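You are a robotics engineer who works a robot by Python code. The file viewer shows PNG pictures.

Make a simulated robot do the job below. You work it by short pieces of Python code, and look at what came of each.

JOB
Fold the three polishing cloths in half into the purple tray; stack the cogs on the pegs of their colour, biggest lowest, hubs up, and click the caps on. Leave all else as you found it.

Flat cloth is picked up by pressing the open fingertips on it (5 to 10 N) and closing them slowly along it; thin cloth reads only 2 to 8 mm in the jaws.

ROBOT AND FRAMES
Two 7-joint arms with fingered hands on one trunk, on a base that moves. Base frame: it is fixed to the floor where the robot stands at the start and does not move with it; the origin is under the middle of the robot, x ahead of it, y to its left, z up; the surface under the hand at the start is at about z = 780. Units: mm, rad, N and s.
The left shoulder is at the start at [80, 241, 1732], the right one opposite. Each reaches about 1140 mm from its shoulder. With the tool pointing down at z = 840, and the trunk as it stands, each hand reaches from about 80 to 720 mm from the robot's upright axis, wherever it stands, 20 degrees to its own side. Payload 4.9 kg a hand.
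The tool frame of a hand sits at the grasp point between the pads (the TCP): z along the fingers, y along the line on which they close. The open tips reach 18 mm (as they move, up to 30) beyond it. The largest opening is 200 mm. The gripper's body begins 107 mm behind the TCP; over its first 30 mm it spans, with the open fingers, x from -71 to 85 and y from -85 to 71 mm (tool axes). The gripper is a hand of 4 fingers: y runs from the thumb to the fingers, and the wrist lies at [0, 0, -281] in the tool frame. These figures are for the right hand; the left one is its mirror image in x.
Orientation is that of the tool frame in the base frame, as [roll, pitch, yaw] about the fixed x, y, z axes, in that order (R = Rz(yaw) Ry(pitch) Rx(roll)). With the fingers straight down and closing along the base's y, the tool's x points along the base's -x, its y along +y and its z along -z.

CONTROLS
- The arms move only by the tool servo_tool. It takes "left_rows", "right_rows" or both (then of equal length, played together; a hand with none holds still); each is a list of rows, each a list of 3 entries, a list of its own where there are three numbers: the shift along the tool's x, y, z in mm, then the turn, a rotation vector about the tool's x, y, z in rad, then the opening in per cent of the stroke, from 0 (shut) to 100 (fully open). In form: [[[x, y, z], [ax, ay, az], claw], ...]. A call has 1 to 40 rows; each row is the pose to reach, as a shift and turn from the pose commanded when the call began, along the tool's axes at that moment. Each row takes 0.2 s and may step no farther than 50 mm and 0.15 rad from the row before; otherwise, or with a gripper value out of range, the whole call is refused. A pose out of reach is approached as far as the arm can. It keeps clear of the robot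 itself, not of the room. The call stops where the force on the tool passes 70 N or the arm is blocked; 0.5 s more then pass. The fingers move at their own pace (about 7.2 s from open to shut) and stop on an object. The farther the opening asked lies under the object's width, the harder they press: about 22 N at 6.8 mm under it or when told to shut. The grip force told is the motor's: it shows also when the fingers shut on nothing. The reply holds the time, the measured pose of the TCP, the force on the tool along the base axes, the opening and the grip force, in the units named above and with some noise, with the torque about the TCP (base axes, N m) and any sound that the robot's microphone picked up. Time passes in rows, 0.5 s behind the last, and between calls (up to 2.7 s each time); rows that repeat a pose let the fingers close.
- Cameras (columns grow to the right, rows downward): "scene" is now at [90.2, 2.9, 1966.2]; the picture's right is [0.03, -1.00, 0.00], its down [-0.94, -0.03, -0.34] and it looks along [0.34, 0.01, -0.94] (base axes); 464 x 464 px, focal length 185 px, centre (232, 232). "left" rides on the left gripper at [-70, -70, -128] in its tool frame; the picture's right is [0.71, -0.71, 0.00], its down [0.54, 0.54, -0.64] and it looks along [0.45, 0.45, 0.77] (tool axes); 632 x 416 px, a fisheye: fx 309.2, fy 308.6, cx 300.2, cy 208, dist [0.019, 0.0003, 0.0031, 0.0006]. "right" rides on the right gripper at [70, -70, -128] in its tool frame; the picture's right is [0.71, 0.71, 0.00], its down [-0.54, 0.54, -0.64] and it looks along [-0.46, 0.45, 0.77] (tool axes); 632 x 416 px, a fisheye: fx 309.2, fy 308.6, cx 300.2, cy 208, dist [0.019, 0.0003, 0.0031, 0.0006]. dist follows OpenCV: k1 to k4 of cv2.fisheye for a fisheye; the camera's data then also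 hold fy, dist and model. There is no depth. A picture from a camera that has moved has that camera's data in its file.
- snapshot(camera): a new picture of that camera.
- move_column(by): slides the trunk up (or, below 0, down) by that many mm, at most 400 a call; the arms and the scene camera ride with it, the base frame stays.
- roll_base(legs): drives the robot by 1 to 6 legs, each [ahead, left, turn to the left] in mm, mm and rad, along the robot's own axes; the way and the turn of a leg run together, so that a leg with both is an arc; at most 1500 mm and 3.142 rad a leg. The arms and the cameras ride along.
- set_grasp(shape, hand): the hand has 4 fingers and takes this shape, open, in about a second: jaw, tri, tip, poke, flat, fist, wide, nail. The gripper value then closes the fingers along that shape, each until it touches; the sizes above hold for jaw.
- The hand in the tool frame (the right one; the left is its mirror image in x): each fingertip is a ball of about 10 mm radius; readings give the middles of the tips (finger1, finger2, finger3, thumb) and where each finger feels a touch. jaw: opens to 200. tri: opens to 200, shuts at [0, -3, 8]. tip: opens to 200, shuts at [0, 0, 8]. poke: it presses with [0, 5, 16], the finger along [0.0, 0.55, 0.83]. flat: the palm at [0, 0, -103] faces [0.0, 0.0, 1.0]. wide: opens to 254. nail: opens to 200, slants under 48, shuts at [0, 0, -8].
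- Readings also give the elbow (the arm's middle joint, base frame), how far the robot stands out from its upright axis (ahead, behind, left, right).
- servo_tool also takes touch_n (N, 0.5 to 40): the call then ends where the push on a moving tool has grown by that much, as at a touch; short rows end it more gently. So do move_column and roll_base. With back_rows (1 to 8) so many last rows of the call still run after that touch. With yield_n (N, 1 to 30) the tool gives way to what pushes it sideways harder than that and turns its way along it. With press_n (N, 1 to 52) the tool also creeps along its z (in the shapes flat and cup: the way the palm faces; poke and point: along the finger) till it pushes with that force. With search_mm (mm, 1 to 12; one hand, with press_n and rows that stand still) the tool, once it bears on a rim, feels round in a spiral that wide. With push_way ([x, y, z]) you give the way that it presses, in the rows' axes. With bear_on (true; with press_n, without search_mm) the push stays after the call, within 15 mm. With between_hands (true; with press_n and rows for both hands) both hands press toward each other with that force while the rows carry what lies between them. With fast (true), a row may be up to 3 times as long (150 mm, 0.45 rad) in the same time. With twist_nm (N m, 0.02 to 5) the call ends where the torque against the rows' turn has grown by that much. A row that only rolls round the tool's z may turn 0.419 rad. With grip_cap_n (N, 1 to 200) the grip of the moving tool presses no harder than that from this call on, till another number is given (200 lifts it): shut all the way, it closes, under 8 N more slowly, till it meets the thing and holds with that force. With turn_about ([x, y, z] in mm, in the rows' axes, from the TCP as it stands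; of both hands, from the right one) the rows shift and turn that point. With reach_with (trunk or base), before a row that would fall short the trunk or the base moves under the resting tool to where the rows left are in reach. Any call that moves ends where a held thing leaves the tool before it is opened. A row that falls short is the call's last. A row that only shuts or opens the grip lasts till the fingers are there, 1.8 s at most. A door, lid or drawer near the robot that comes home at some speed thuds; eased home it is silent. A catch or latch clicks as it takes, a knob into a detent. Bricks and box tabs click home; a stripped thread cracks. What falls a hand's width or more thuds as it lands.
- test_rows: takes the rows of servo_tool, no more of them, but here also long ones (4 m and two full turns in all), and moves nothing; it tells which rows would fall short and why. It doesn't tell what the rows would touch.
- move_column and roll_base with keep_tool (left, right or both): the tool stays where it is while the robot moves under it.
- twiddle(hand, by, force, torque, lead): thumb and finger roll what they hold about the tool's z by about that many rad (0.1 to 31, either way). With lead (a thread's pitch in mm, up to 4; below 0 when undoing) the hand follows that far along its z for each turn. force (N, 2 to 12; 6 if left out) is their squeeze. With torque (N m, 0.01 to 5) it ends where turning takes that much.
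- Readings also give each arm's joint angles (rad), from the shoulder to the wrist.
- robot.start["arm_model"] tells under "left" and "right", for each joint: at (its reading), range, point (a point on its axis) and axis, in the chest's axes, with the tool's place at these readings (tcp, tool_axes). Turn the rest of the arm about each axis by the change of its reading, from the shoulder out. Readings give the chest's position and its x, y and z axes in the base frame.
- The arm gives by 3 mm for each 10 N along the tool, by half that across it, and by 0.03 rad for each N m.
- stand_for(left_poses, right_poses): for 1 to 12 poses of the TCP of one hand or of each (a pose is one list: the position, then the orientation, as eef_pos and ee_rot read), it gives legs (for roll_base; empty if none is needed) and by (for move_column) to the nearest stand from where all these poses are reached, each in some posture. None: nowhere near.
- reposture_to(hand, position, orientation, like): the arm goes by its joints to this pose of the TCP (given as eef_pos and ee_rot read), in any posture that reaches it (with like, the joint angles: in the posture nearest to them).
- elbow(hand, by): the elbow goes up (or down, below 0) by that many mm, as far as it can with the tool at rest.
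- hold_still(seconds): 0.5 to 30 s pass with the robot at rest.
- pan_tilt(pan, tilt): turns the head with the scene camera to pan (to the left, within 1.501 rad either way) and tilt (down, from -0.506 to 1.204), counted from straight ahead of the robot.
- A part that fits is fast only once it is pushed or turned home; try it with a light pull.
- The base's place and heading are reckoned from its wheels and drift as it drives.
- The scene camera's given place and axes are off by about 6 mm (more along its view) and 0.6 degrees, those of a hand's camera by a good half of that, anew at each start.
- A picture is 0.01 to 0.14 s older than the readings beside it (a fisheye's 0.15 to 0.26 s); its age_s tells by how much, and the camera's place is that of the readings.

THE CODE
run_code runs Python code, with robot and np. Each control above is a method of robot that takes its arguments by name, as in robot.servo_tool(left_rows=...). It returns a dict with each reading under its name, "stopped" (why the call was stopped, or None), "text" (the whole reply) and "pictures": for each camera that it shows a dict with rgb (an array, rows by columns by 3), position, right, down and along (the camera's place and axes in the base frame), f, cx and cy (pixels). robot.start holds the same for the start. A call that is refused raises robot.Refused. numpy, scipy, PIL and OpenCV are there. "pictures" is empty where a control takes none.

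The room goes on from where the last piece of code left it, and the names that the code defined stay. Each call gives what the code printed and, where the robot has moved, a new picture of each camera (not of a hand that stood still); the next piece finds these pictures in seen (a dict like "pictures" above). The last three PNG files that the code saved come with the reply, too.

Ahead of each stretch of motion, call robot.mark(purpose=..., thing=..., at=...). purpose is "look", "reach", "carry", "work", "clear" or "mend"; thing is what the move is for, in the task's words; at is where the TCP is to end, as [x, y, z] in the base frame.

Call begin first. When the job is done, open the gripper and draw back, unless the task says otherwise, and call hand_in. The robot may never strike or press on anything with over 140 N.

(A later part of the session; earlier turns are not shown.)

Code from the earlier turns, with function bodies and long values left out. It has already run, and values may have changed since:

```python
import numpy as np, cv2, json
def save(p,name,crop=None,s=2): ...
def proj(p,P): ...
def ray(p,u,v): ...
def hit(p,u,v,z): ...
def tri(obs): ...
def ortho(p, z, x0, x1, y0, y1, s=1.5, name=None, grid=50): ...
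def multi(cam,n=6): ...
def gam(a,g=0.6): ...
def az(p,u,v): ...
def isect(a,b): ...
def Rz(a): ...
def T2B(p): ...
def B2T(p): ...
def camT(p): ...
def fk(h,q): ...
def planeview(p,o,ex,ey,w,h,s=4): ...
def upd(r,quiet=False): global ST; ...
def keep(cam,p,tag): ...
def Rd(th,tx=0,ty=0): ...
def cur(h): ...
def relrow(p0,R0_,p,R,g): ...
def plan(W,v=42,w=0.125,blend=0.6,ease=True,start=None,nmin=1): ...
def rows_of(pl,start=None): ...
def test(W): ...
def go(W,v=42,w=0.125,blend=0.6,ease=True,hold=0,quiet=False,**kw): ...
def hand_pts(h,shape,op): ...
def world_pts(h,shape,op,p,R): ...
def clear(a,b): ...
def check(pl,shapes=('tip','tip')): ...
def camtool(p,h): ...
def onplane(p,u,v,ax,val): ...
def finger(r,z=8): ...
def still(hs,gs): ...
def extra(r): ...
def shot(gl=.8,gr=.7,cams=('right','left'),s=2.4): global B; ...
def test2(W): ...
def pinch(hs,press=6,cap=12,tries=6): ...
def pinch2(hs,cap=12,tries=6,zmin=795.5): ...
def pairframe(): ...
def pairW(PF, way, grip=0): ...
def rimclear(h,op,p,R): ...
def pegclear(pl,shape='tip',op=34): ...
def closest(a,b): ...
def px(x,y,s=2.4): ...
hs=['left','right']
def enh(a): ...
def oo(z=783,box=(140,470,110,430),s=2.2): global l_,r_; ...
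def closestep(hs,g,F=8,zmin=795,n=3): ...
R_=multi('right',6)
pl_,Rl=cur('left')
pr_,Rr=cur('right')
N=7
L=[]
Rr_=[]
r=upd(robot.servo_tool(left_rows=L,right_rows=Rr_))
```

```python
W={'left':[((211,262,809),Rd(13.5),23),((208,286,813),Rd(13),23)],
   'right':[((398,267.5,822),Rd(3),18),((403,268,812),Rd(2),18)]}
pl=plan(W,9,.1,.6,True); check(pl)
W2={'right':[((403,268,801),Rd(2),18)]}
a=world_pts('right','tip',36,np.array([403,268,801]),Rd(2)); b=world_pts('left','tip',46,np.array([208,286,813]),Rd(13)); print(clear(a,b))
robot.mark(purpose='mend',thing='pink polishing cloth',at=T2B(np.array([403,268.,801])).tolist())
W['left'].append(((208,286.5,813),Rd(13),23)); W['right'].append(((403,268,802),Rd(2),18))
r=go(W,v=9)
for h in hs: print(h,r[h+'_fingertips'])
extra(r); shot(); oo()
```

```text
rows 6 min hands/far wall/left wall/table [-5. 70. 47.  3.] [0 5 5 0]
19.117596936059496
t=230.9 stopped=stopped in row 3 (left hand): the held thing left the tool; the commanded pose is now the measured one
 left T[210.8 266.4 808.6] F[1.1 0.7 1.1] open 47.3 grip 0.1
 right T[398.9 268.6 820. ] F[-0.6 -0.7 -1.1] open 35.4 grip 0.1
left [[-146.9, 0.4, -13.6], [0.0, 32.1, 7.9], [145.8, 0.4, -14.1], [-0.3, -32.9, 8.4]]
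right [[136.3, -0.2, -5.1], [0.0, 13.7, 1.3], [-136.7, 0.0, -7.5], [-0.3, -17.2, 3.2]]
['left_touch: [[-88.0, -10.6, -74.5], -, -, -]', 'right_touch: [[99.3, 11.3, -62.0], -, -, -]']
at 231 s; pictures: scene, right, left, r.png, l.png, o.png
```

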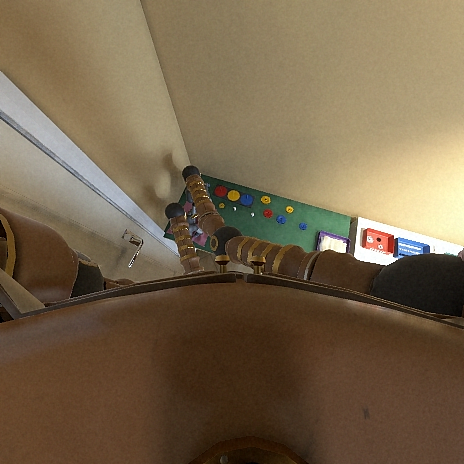

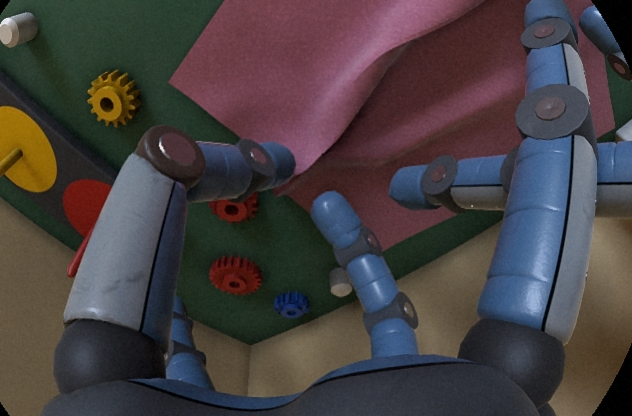

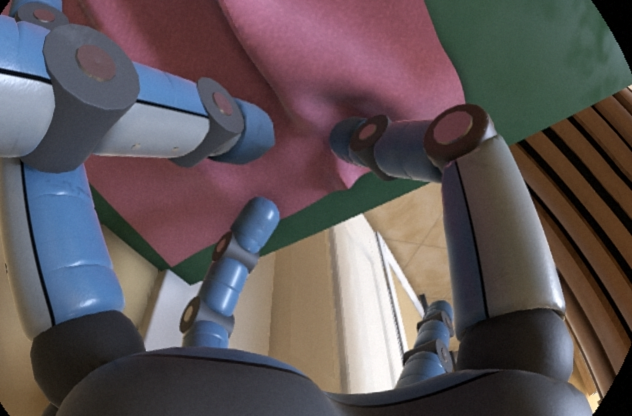

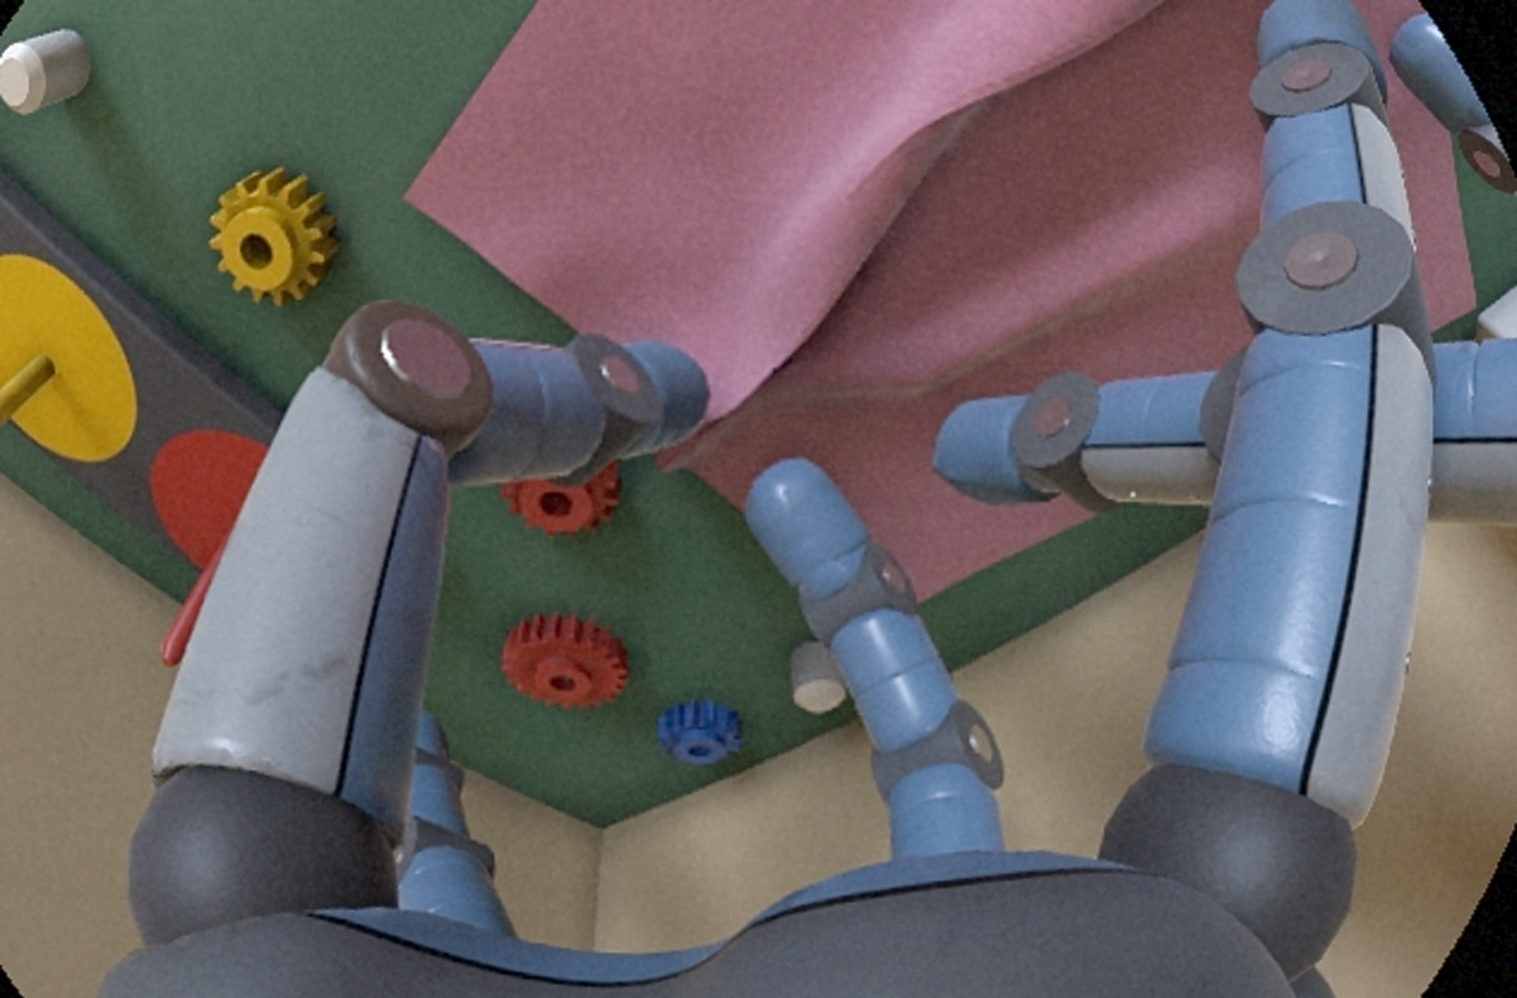

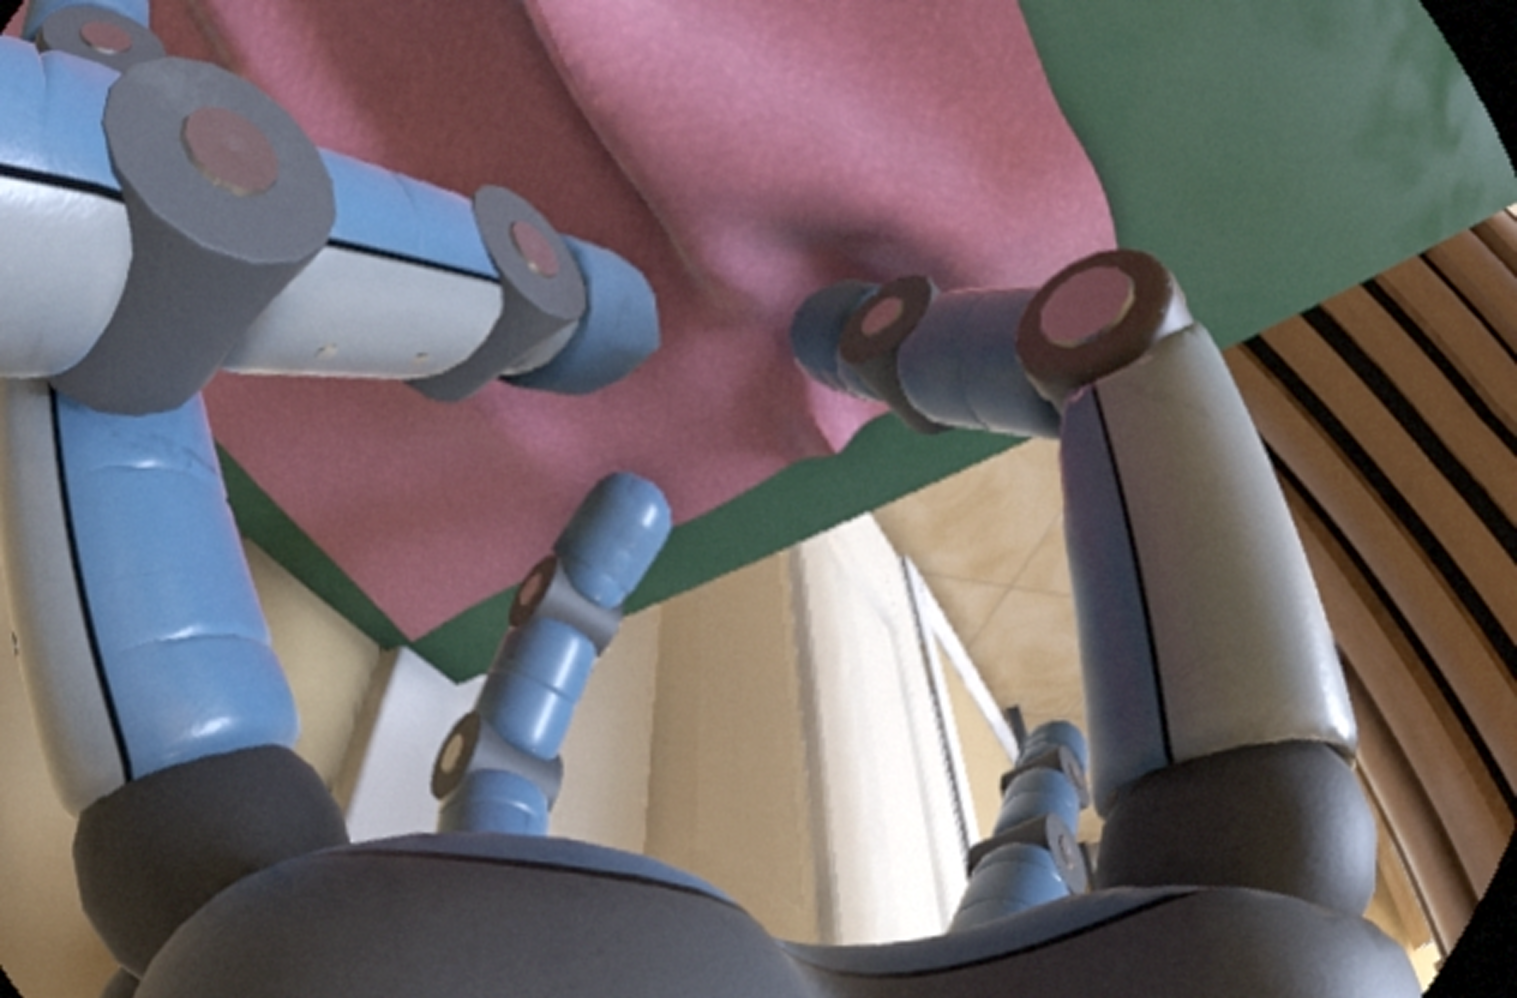

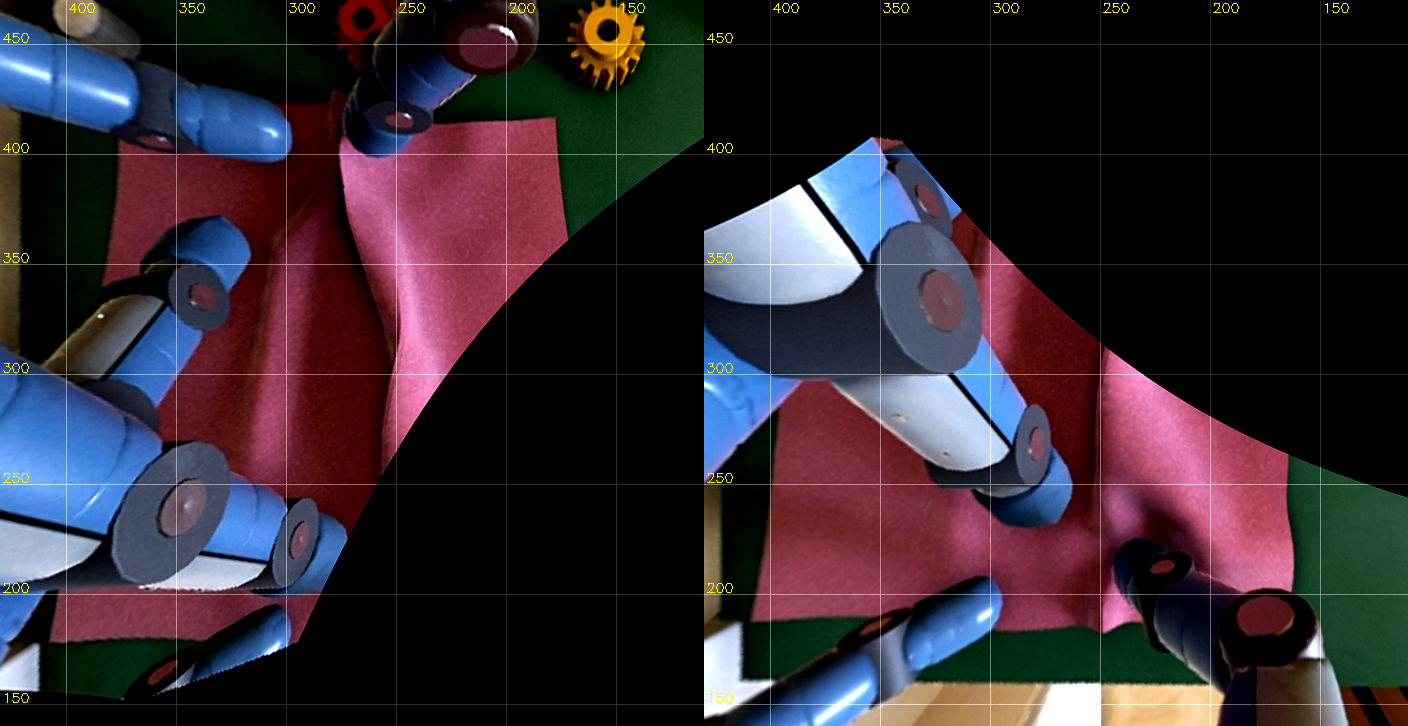

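```python
W={'left':[((209,283,812),Rd(13),25),((208,286.5,813),Rd(13),25),((208,286.5,813),Rd(13),25)],
   'right':[((402,268,819),Rd(2),20),((403,268,812),Rd(2),20),((403,268,802),Rd(2),20)]}
r=go(W,v=9)
for h in hs: print(h,r[h+'_fingertips'])
extra(r); shot(); oo()
```

```text
t=232.4 stopped=None
 left T[208.5 286.5 812.9] F[0.  0.4 1.2] open 49.0 grip 0.1
 right T[403.3 268.  801.8] F[-0.7  0.2  0.4] open 40.8 grip 0.0
left [[-146.1, -0.1, -14.0], [0.4, 33.8, 7.9], [145.8, 0.4, -14.1], [0.0, -34.6, 8.2]]
right [[143.9, 0.1, -10.9], [-0.2, 30.6, 8.0], [-145.7, 0.2, -13.5], [0.1, -29.7, 8.2]]
[]
at 232 s; pictures: scene, right, left, r.png, l.png, o.png
```

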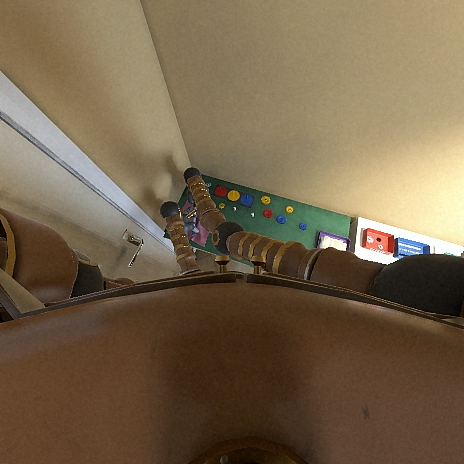

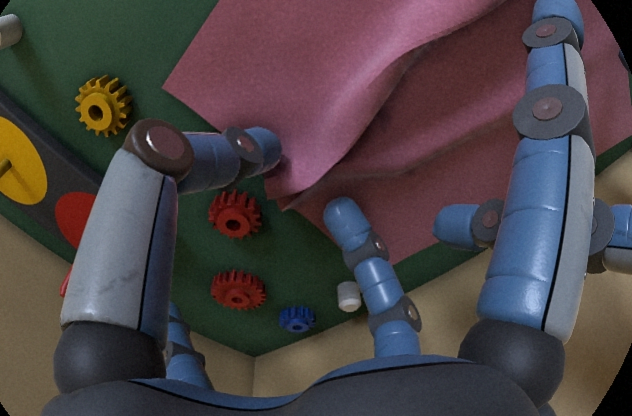

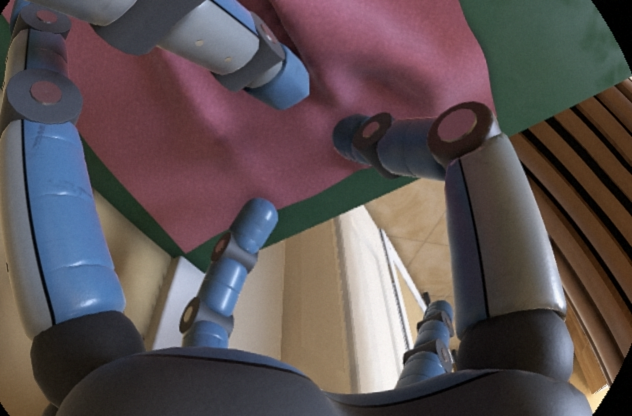

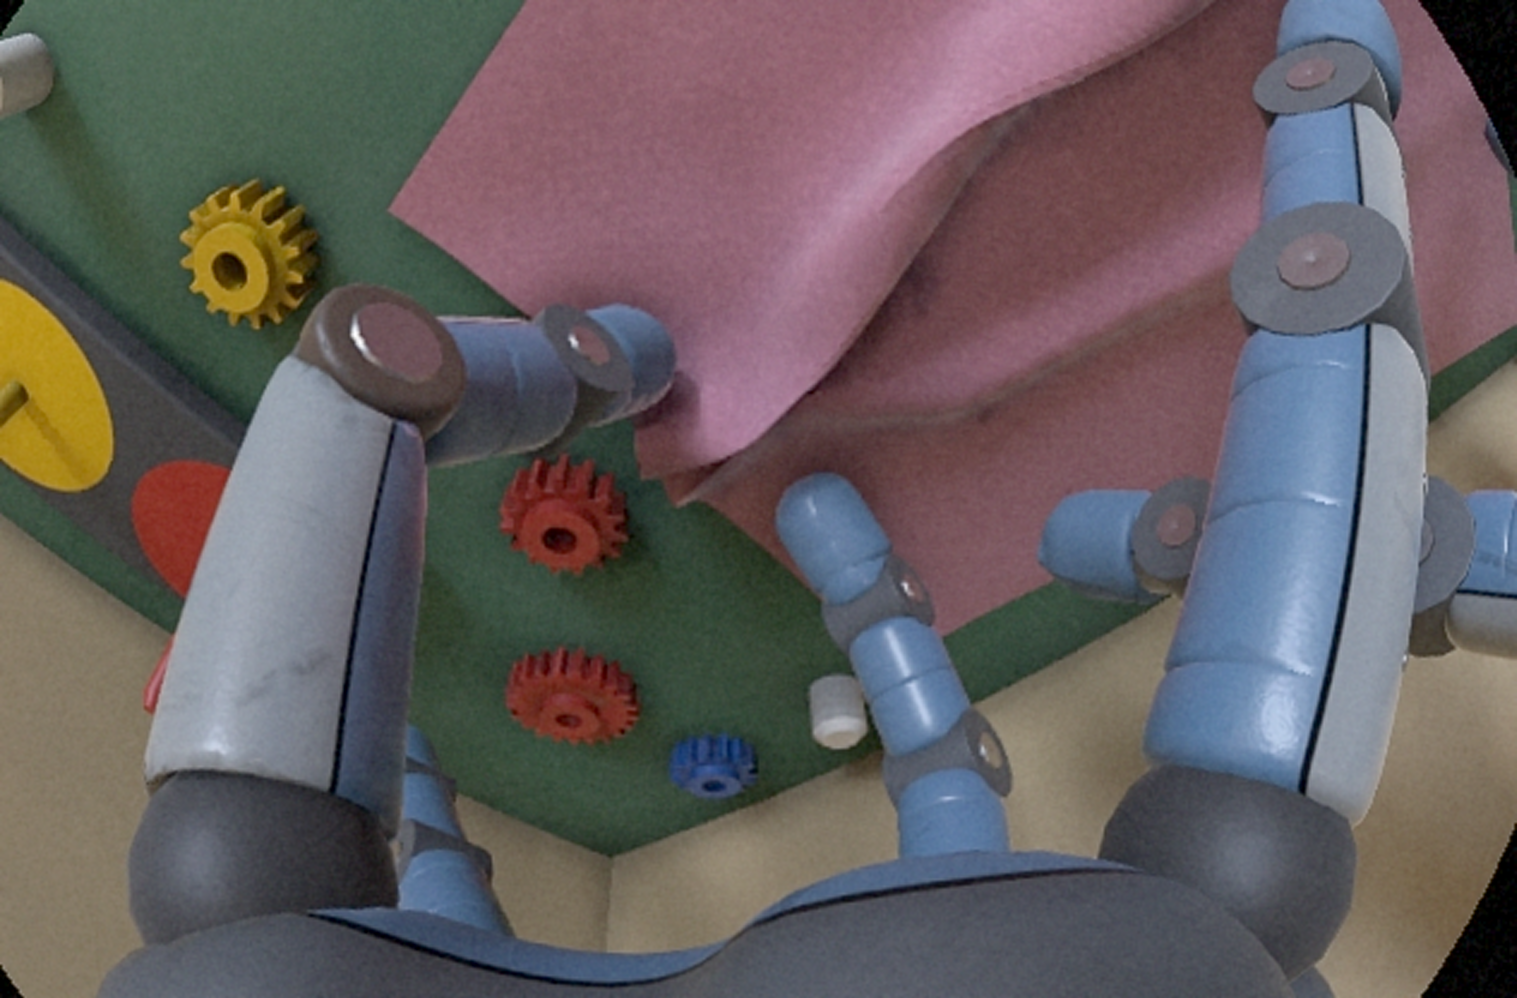

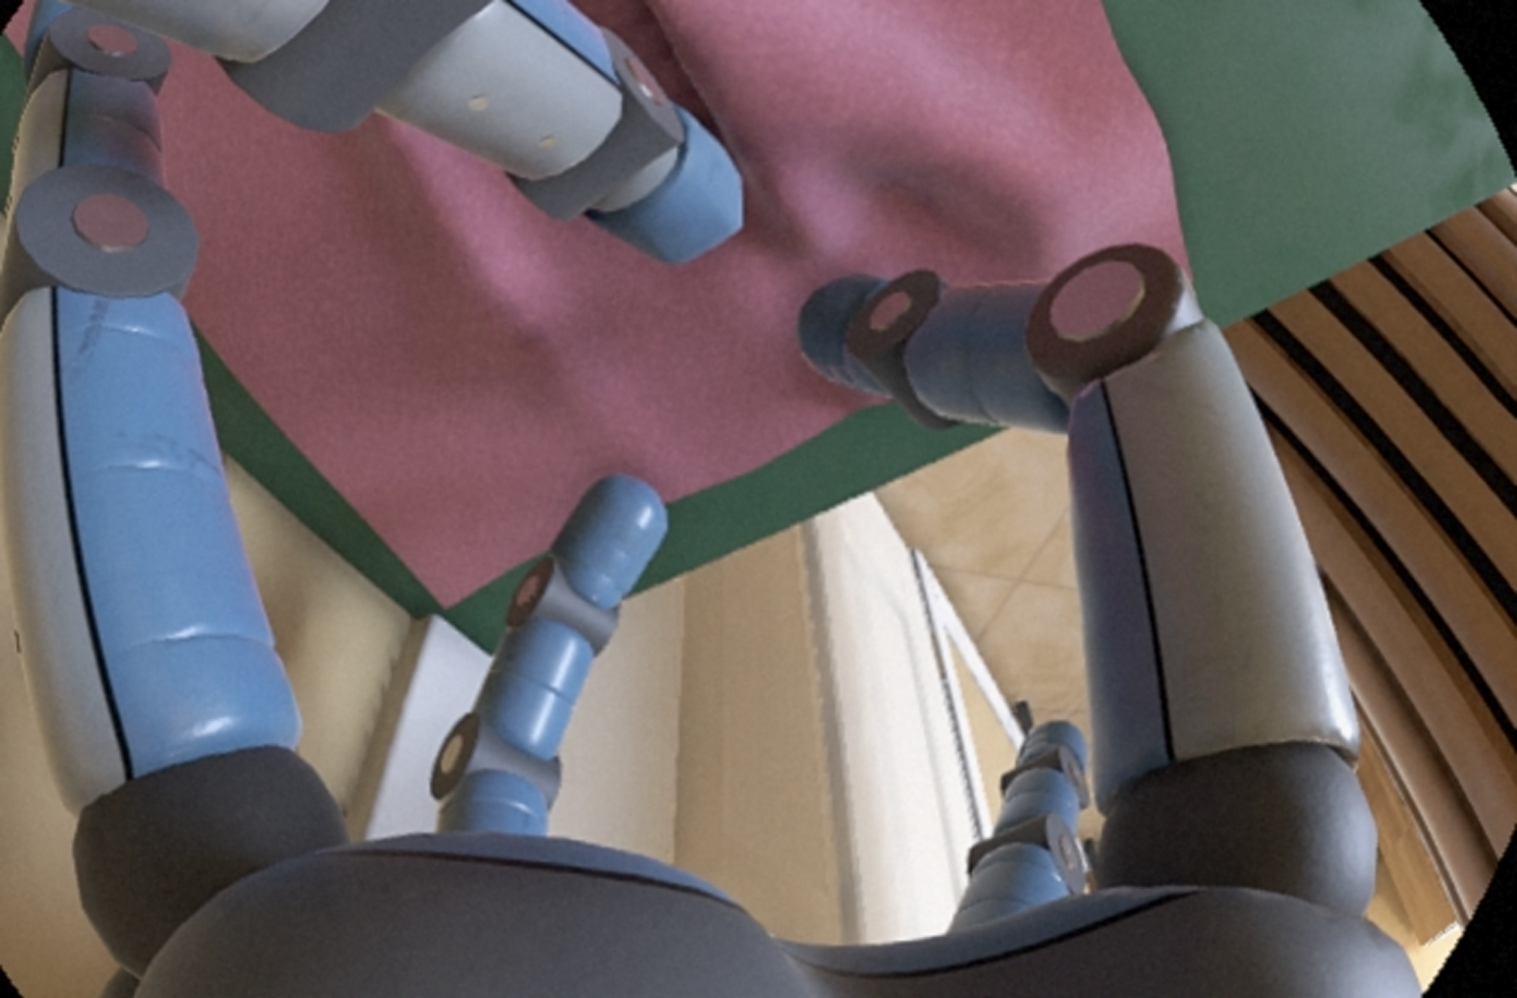

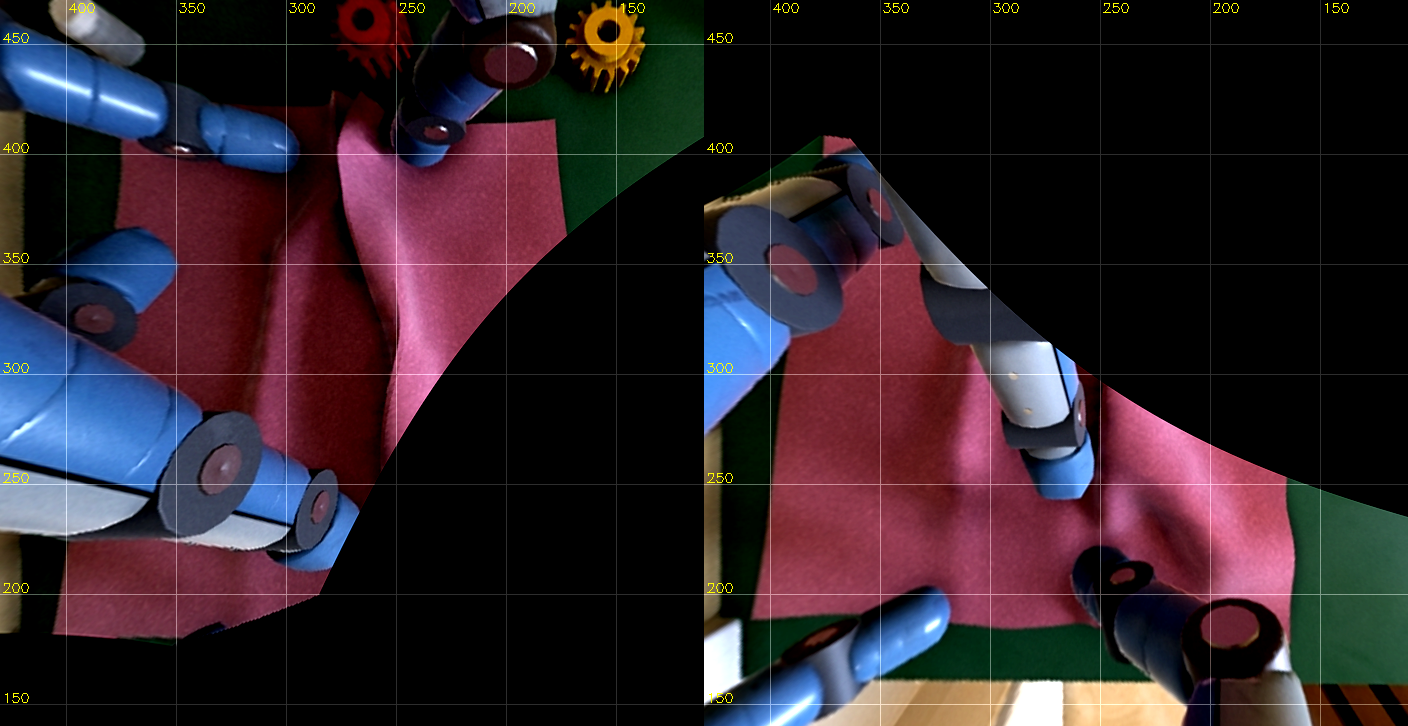

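```python
robot.mark(purpose='work',thing='pink polishing cloth',at=T2B(np.array([403,268.,800.5])).tolist())
r=upd(robot.servo_tool(right_rows=[[[0,0,1.3],[0,0,0],0.]]*3,grip_cap_n=12))
print(r['right_fingertips']); extra(r)
for i in range(3):
    if not r['stopped'] and r['right_gripper_force']>5 and r['right_opening']<14: break
    z=cur('right')[0][2]; d=float(np.clip(z-800,0,2))
    r=upd(robot.servo_tool(right_rows=[[[0,0,d],[0,0,0],0.]]*3,grip_cap_n=12))
    print(r['right_fingertips']); extra(r)
shot(cams=('right',)); R_=multi('right',6); save(gam(R_['rgb'],.6),'z.png',(220,110,420,310),5)
```

```text
t=233.5 stopped=None
 left T[208.4 286.4 812.8] F[-0.1  0.4  1.2] open 49.0 grip 0.0
 right T[403.3 268.1 800.8] F[-0.6 -1.2  1. ] open 12.2 grip 0.0
[[143.3, -0.2, -11.4], [0.1, 17.3, 8.1], [-145.7, 0.2, -13.5], [-0.2, -16.4, 9.8]]
[]
t=234.9 stopped=None
 left T[208.3 286.3 812.9] F[-0.2  0.5  1.1] open 49.0 grip 0.2
 right T[404.  268.8 803. ] F[-1.8 -1.6  7.5] open 0.0 grip 12.3
[[131.2, 0.1, -1.5], [-0.3, 8.7, 10.7], [-132.4, 0.6, -1.4], [-0.4, -10.2, 9.8]]
[]
at 235 s; pictures: scene, right, r.png, z.png
```

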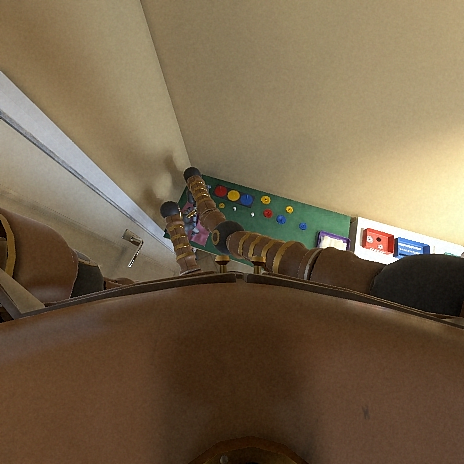

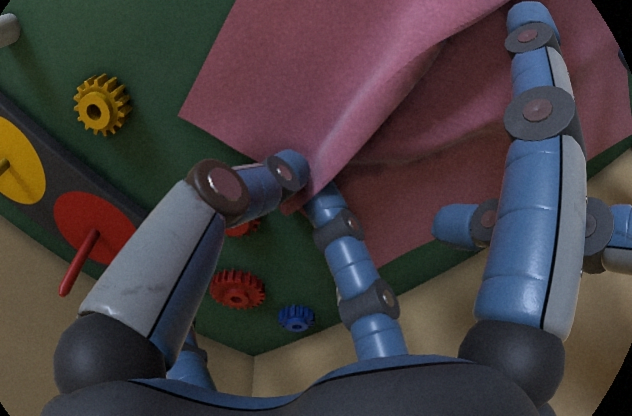

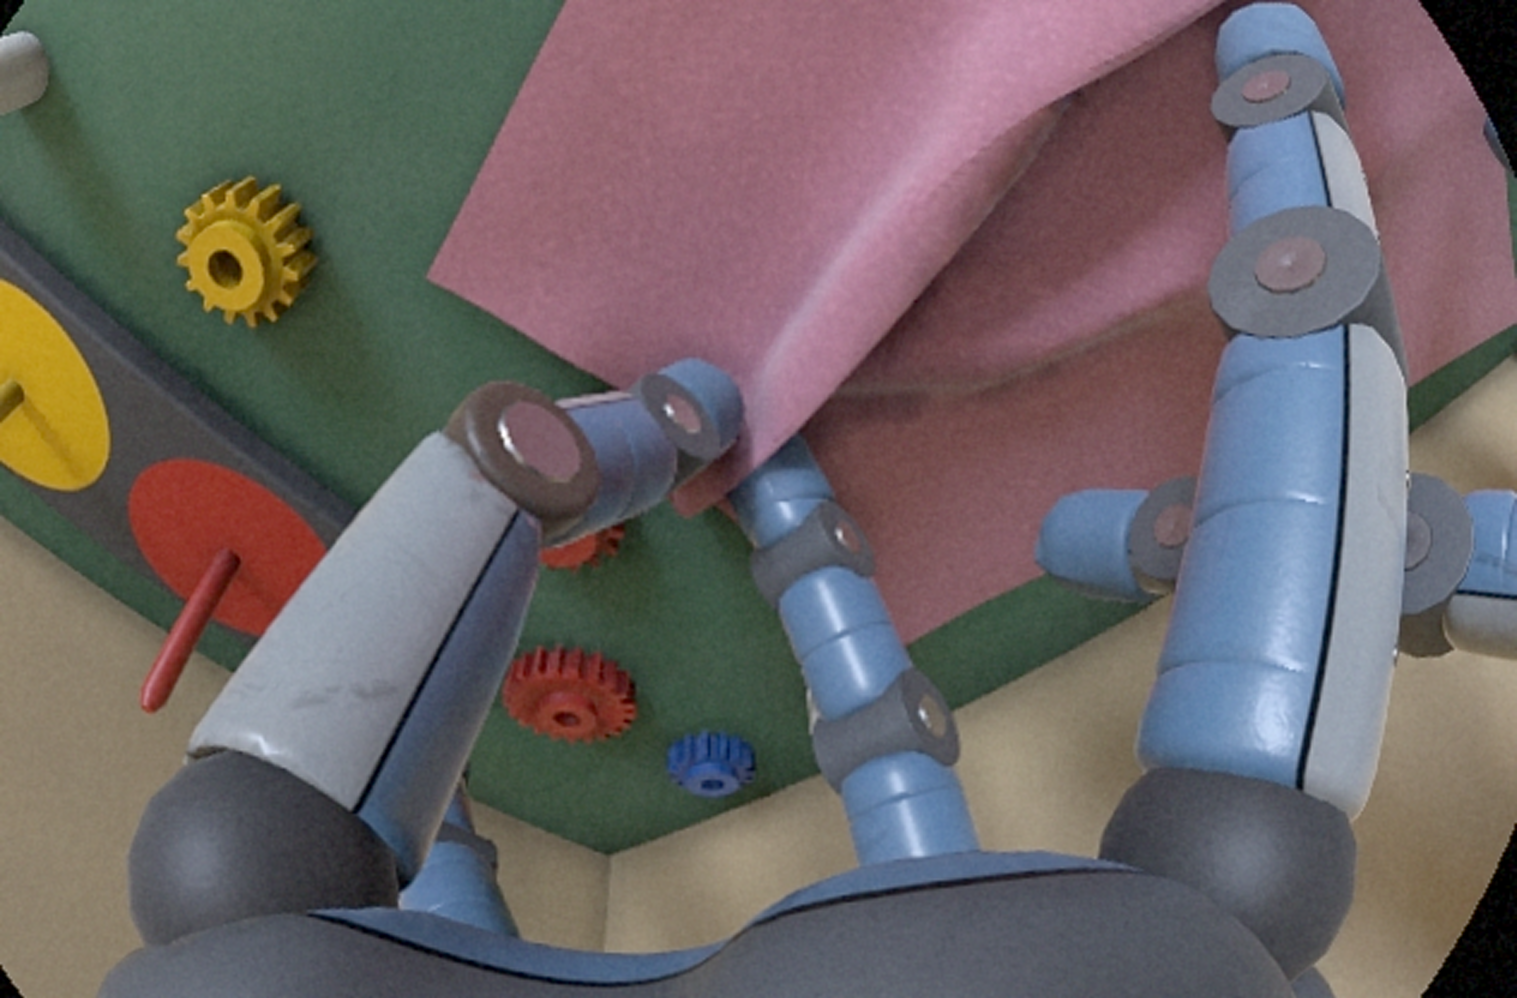

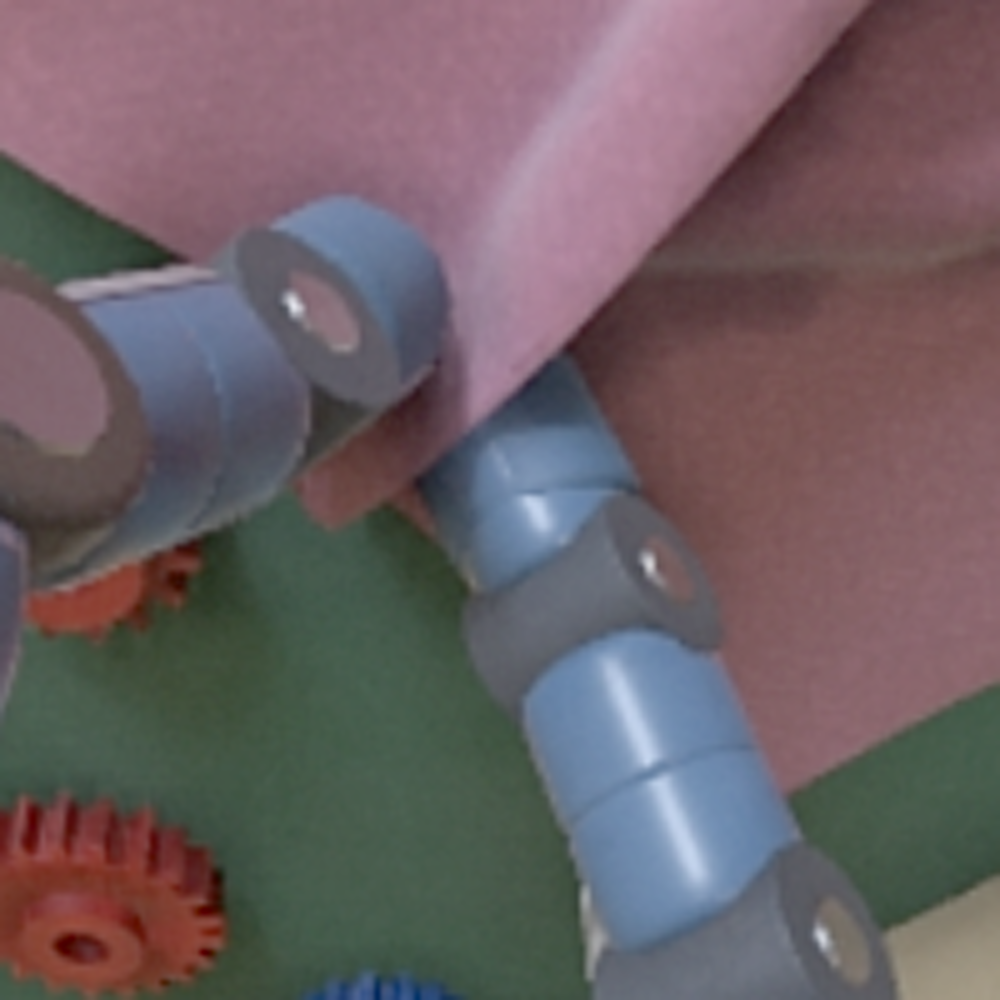

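```python
robot.mark(purpose='work',thing='pink polishing cloth',at=T2B(np.array([403,272.,848])).tolist())
W={'right':[((403,272,848),Rd(2),0)]}
pl=plan(W,9); check(pl)
r=go(W,v=9)
print(r['right_fingertips']); extra(r); shot(); oo(box=(140,470,110,430))
```

```text
rows 7 min hands/far wall/left wall/table [10. 69. 46.  6.] [6 0 0 0]
t=236.7 stopped=None
 left T[208.4 286.4 812.9] F[0.  0.1 1.4] open 49.0 grip 0.0
 right T[401.6 271.4 844.5] F[ 0.7 -0.1 -1.9] open 0.0 grip 12.3
[[125.8, -0.5, 1.3], [-0.2, 10.4, 11.4], [-116.6, 0.4, 7.2], [-0.4, -10.2, 9.8]]
[]
at 237 s; pictures: scene, right, r.png, l.png, o.png
```

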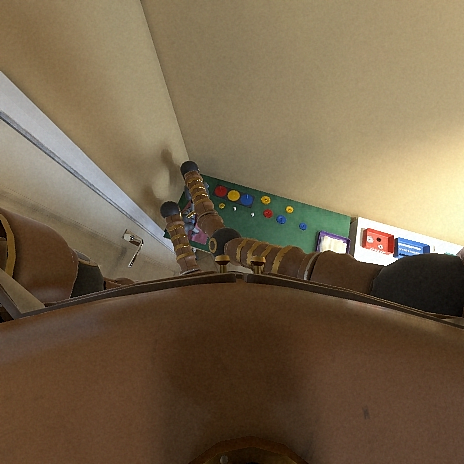

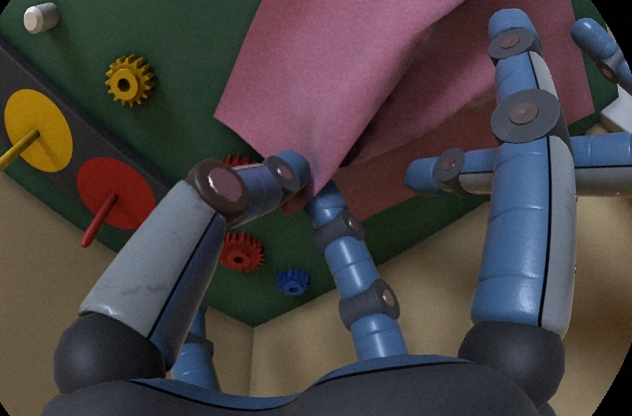

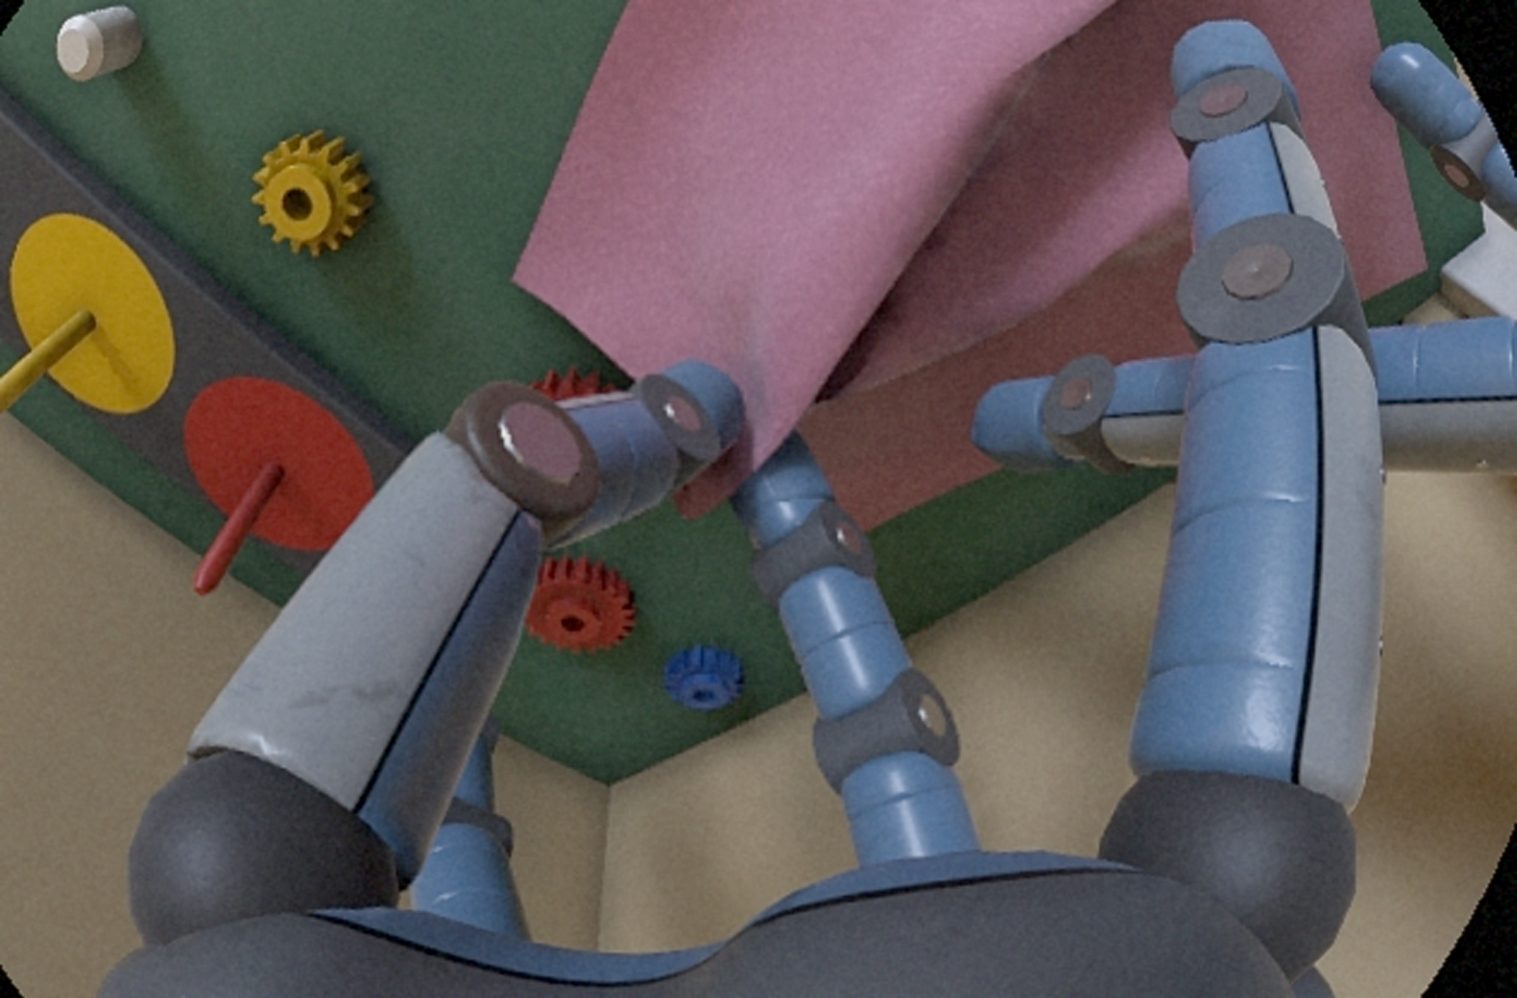

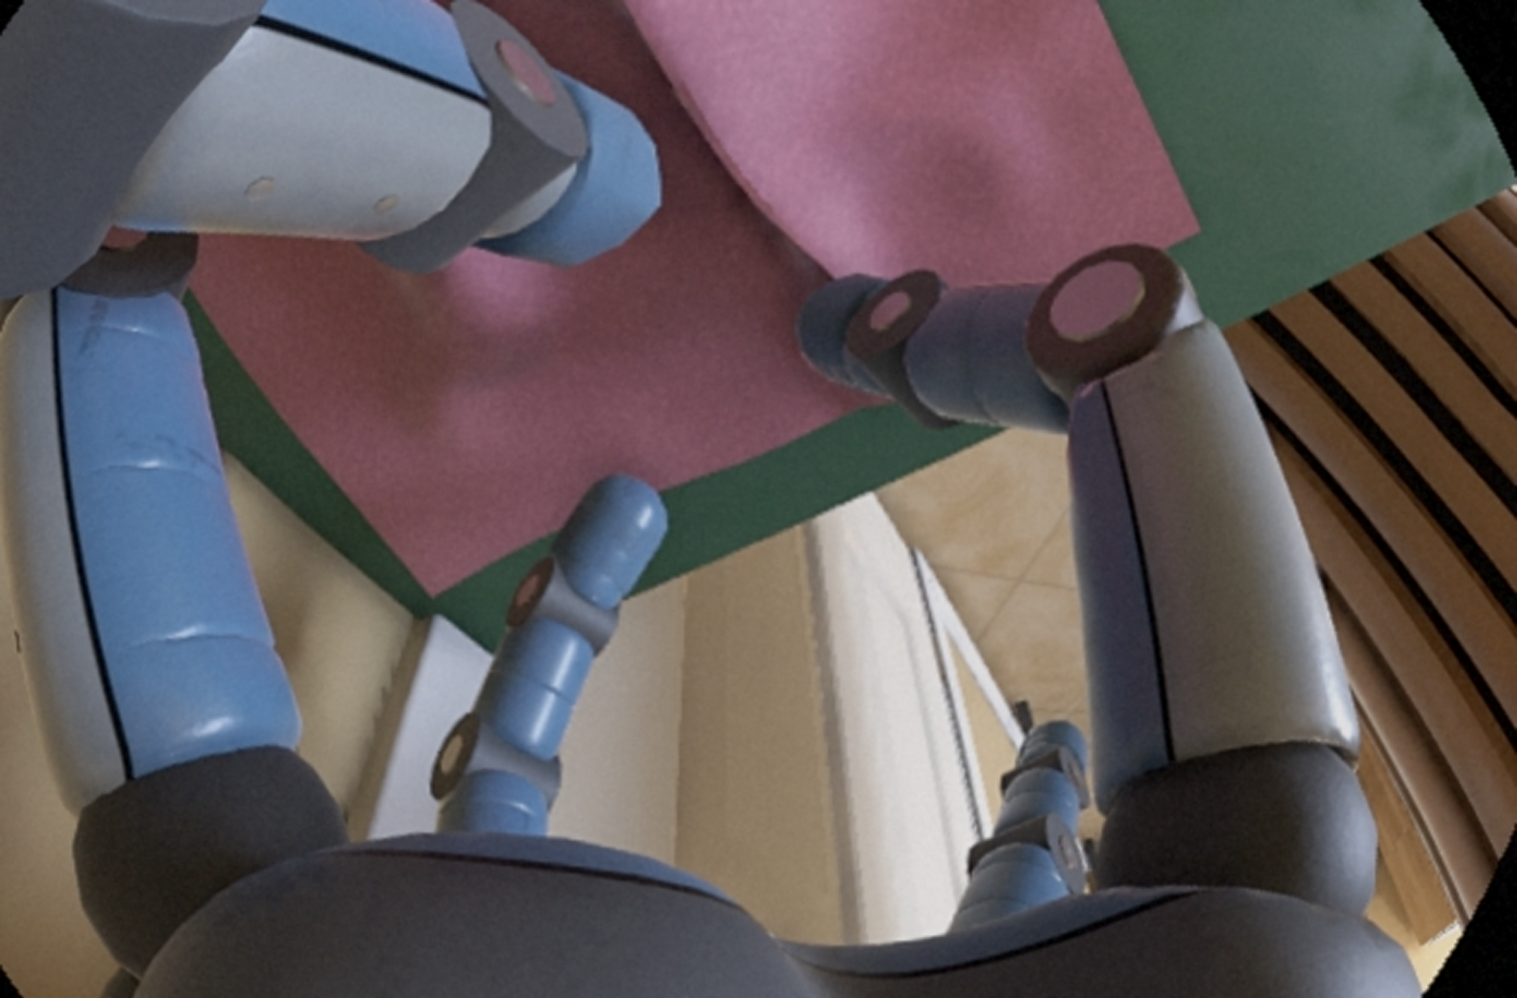

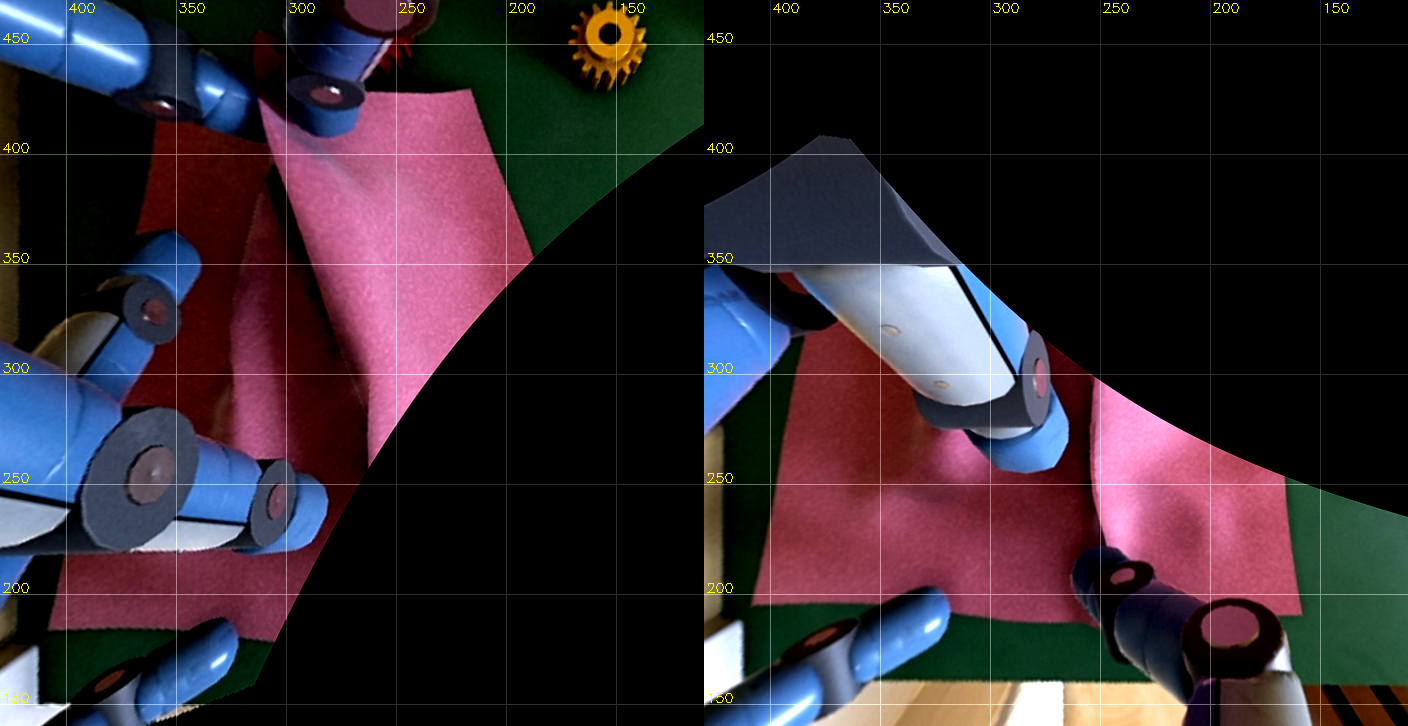

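```python
robot.mark(purpose='reach',thing='pink polishing cloth',at=T2B(np.array([212,286.,800])).tolist())
r=go({'left':[((212,286.5,803),Rd(13,1),21)]},v=6,quiet=True)
r=upd(robot.servo_tool(**still(['left'],[21]*5),press_n=6)); extra(r)
robot.mark(purpose='work',thing='pink polishing cloth',at=T2B(np.array([212,286.,800])).tolist())
r=upd(robot.servo_tool(left_rows=[[[0,0,0],[0,0,0],float(g)] for g in(19,17,15,13,11,9)],press_n=6,grip_cap_n=12))
print(r['left_fingertips']); extra(r); shot(); oo()
```

```text
t=239.2 stopped=None
 left T[211.5 286.8 799.6] F[-0.6  0.8  3.7] open 43.9 grip 0.1
 right T[401.8 271.3 844.5] F[ 0.7 -0.1 -1.9] open 0.0 grip 12.0
[]
t=241.2 stopped=stopped in row 4 (left hand): the held thing left the tool; the commanded pose is now the measured one
 left T[211.6 286.7 795.7] F[-0.   0.2  1.1] open 27.5 grip 12.3
 right T[401.7 271.3 844.5] F[ 0.8 -0.3 -1.9] open 0.0 grip 12.4
[[-141.2, -1.0, -9.1], [0.1, 13.3, 3.2], [140.9, -0.3, -9.2], [0.5, -16.9, 3.8]]
[]
at 241 s; pictures: scene, left, r.png, l.png, o.png
```

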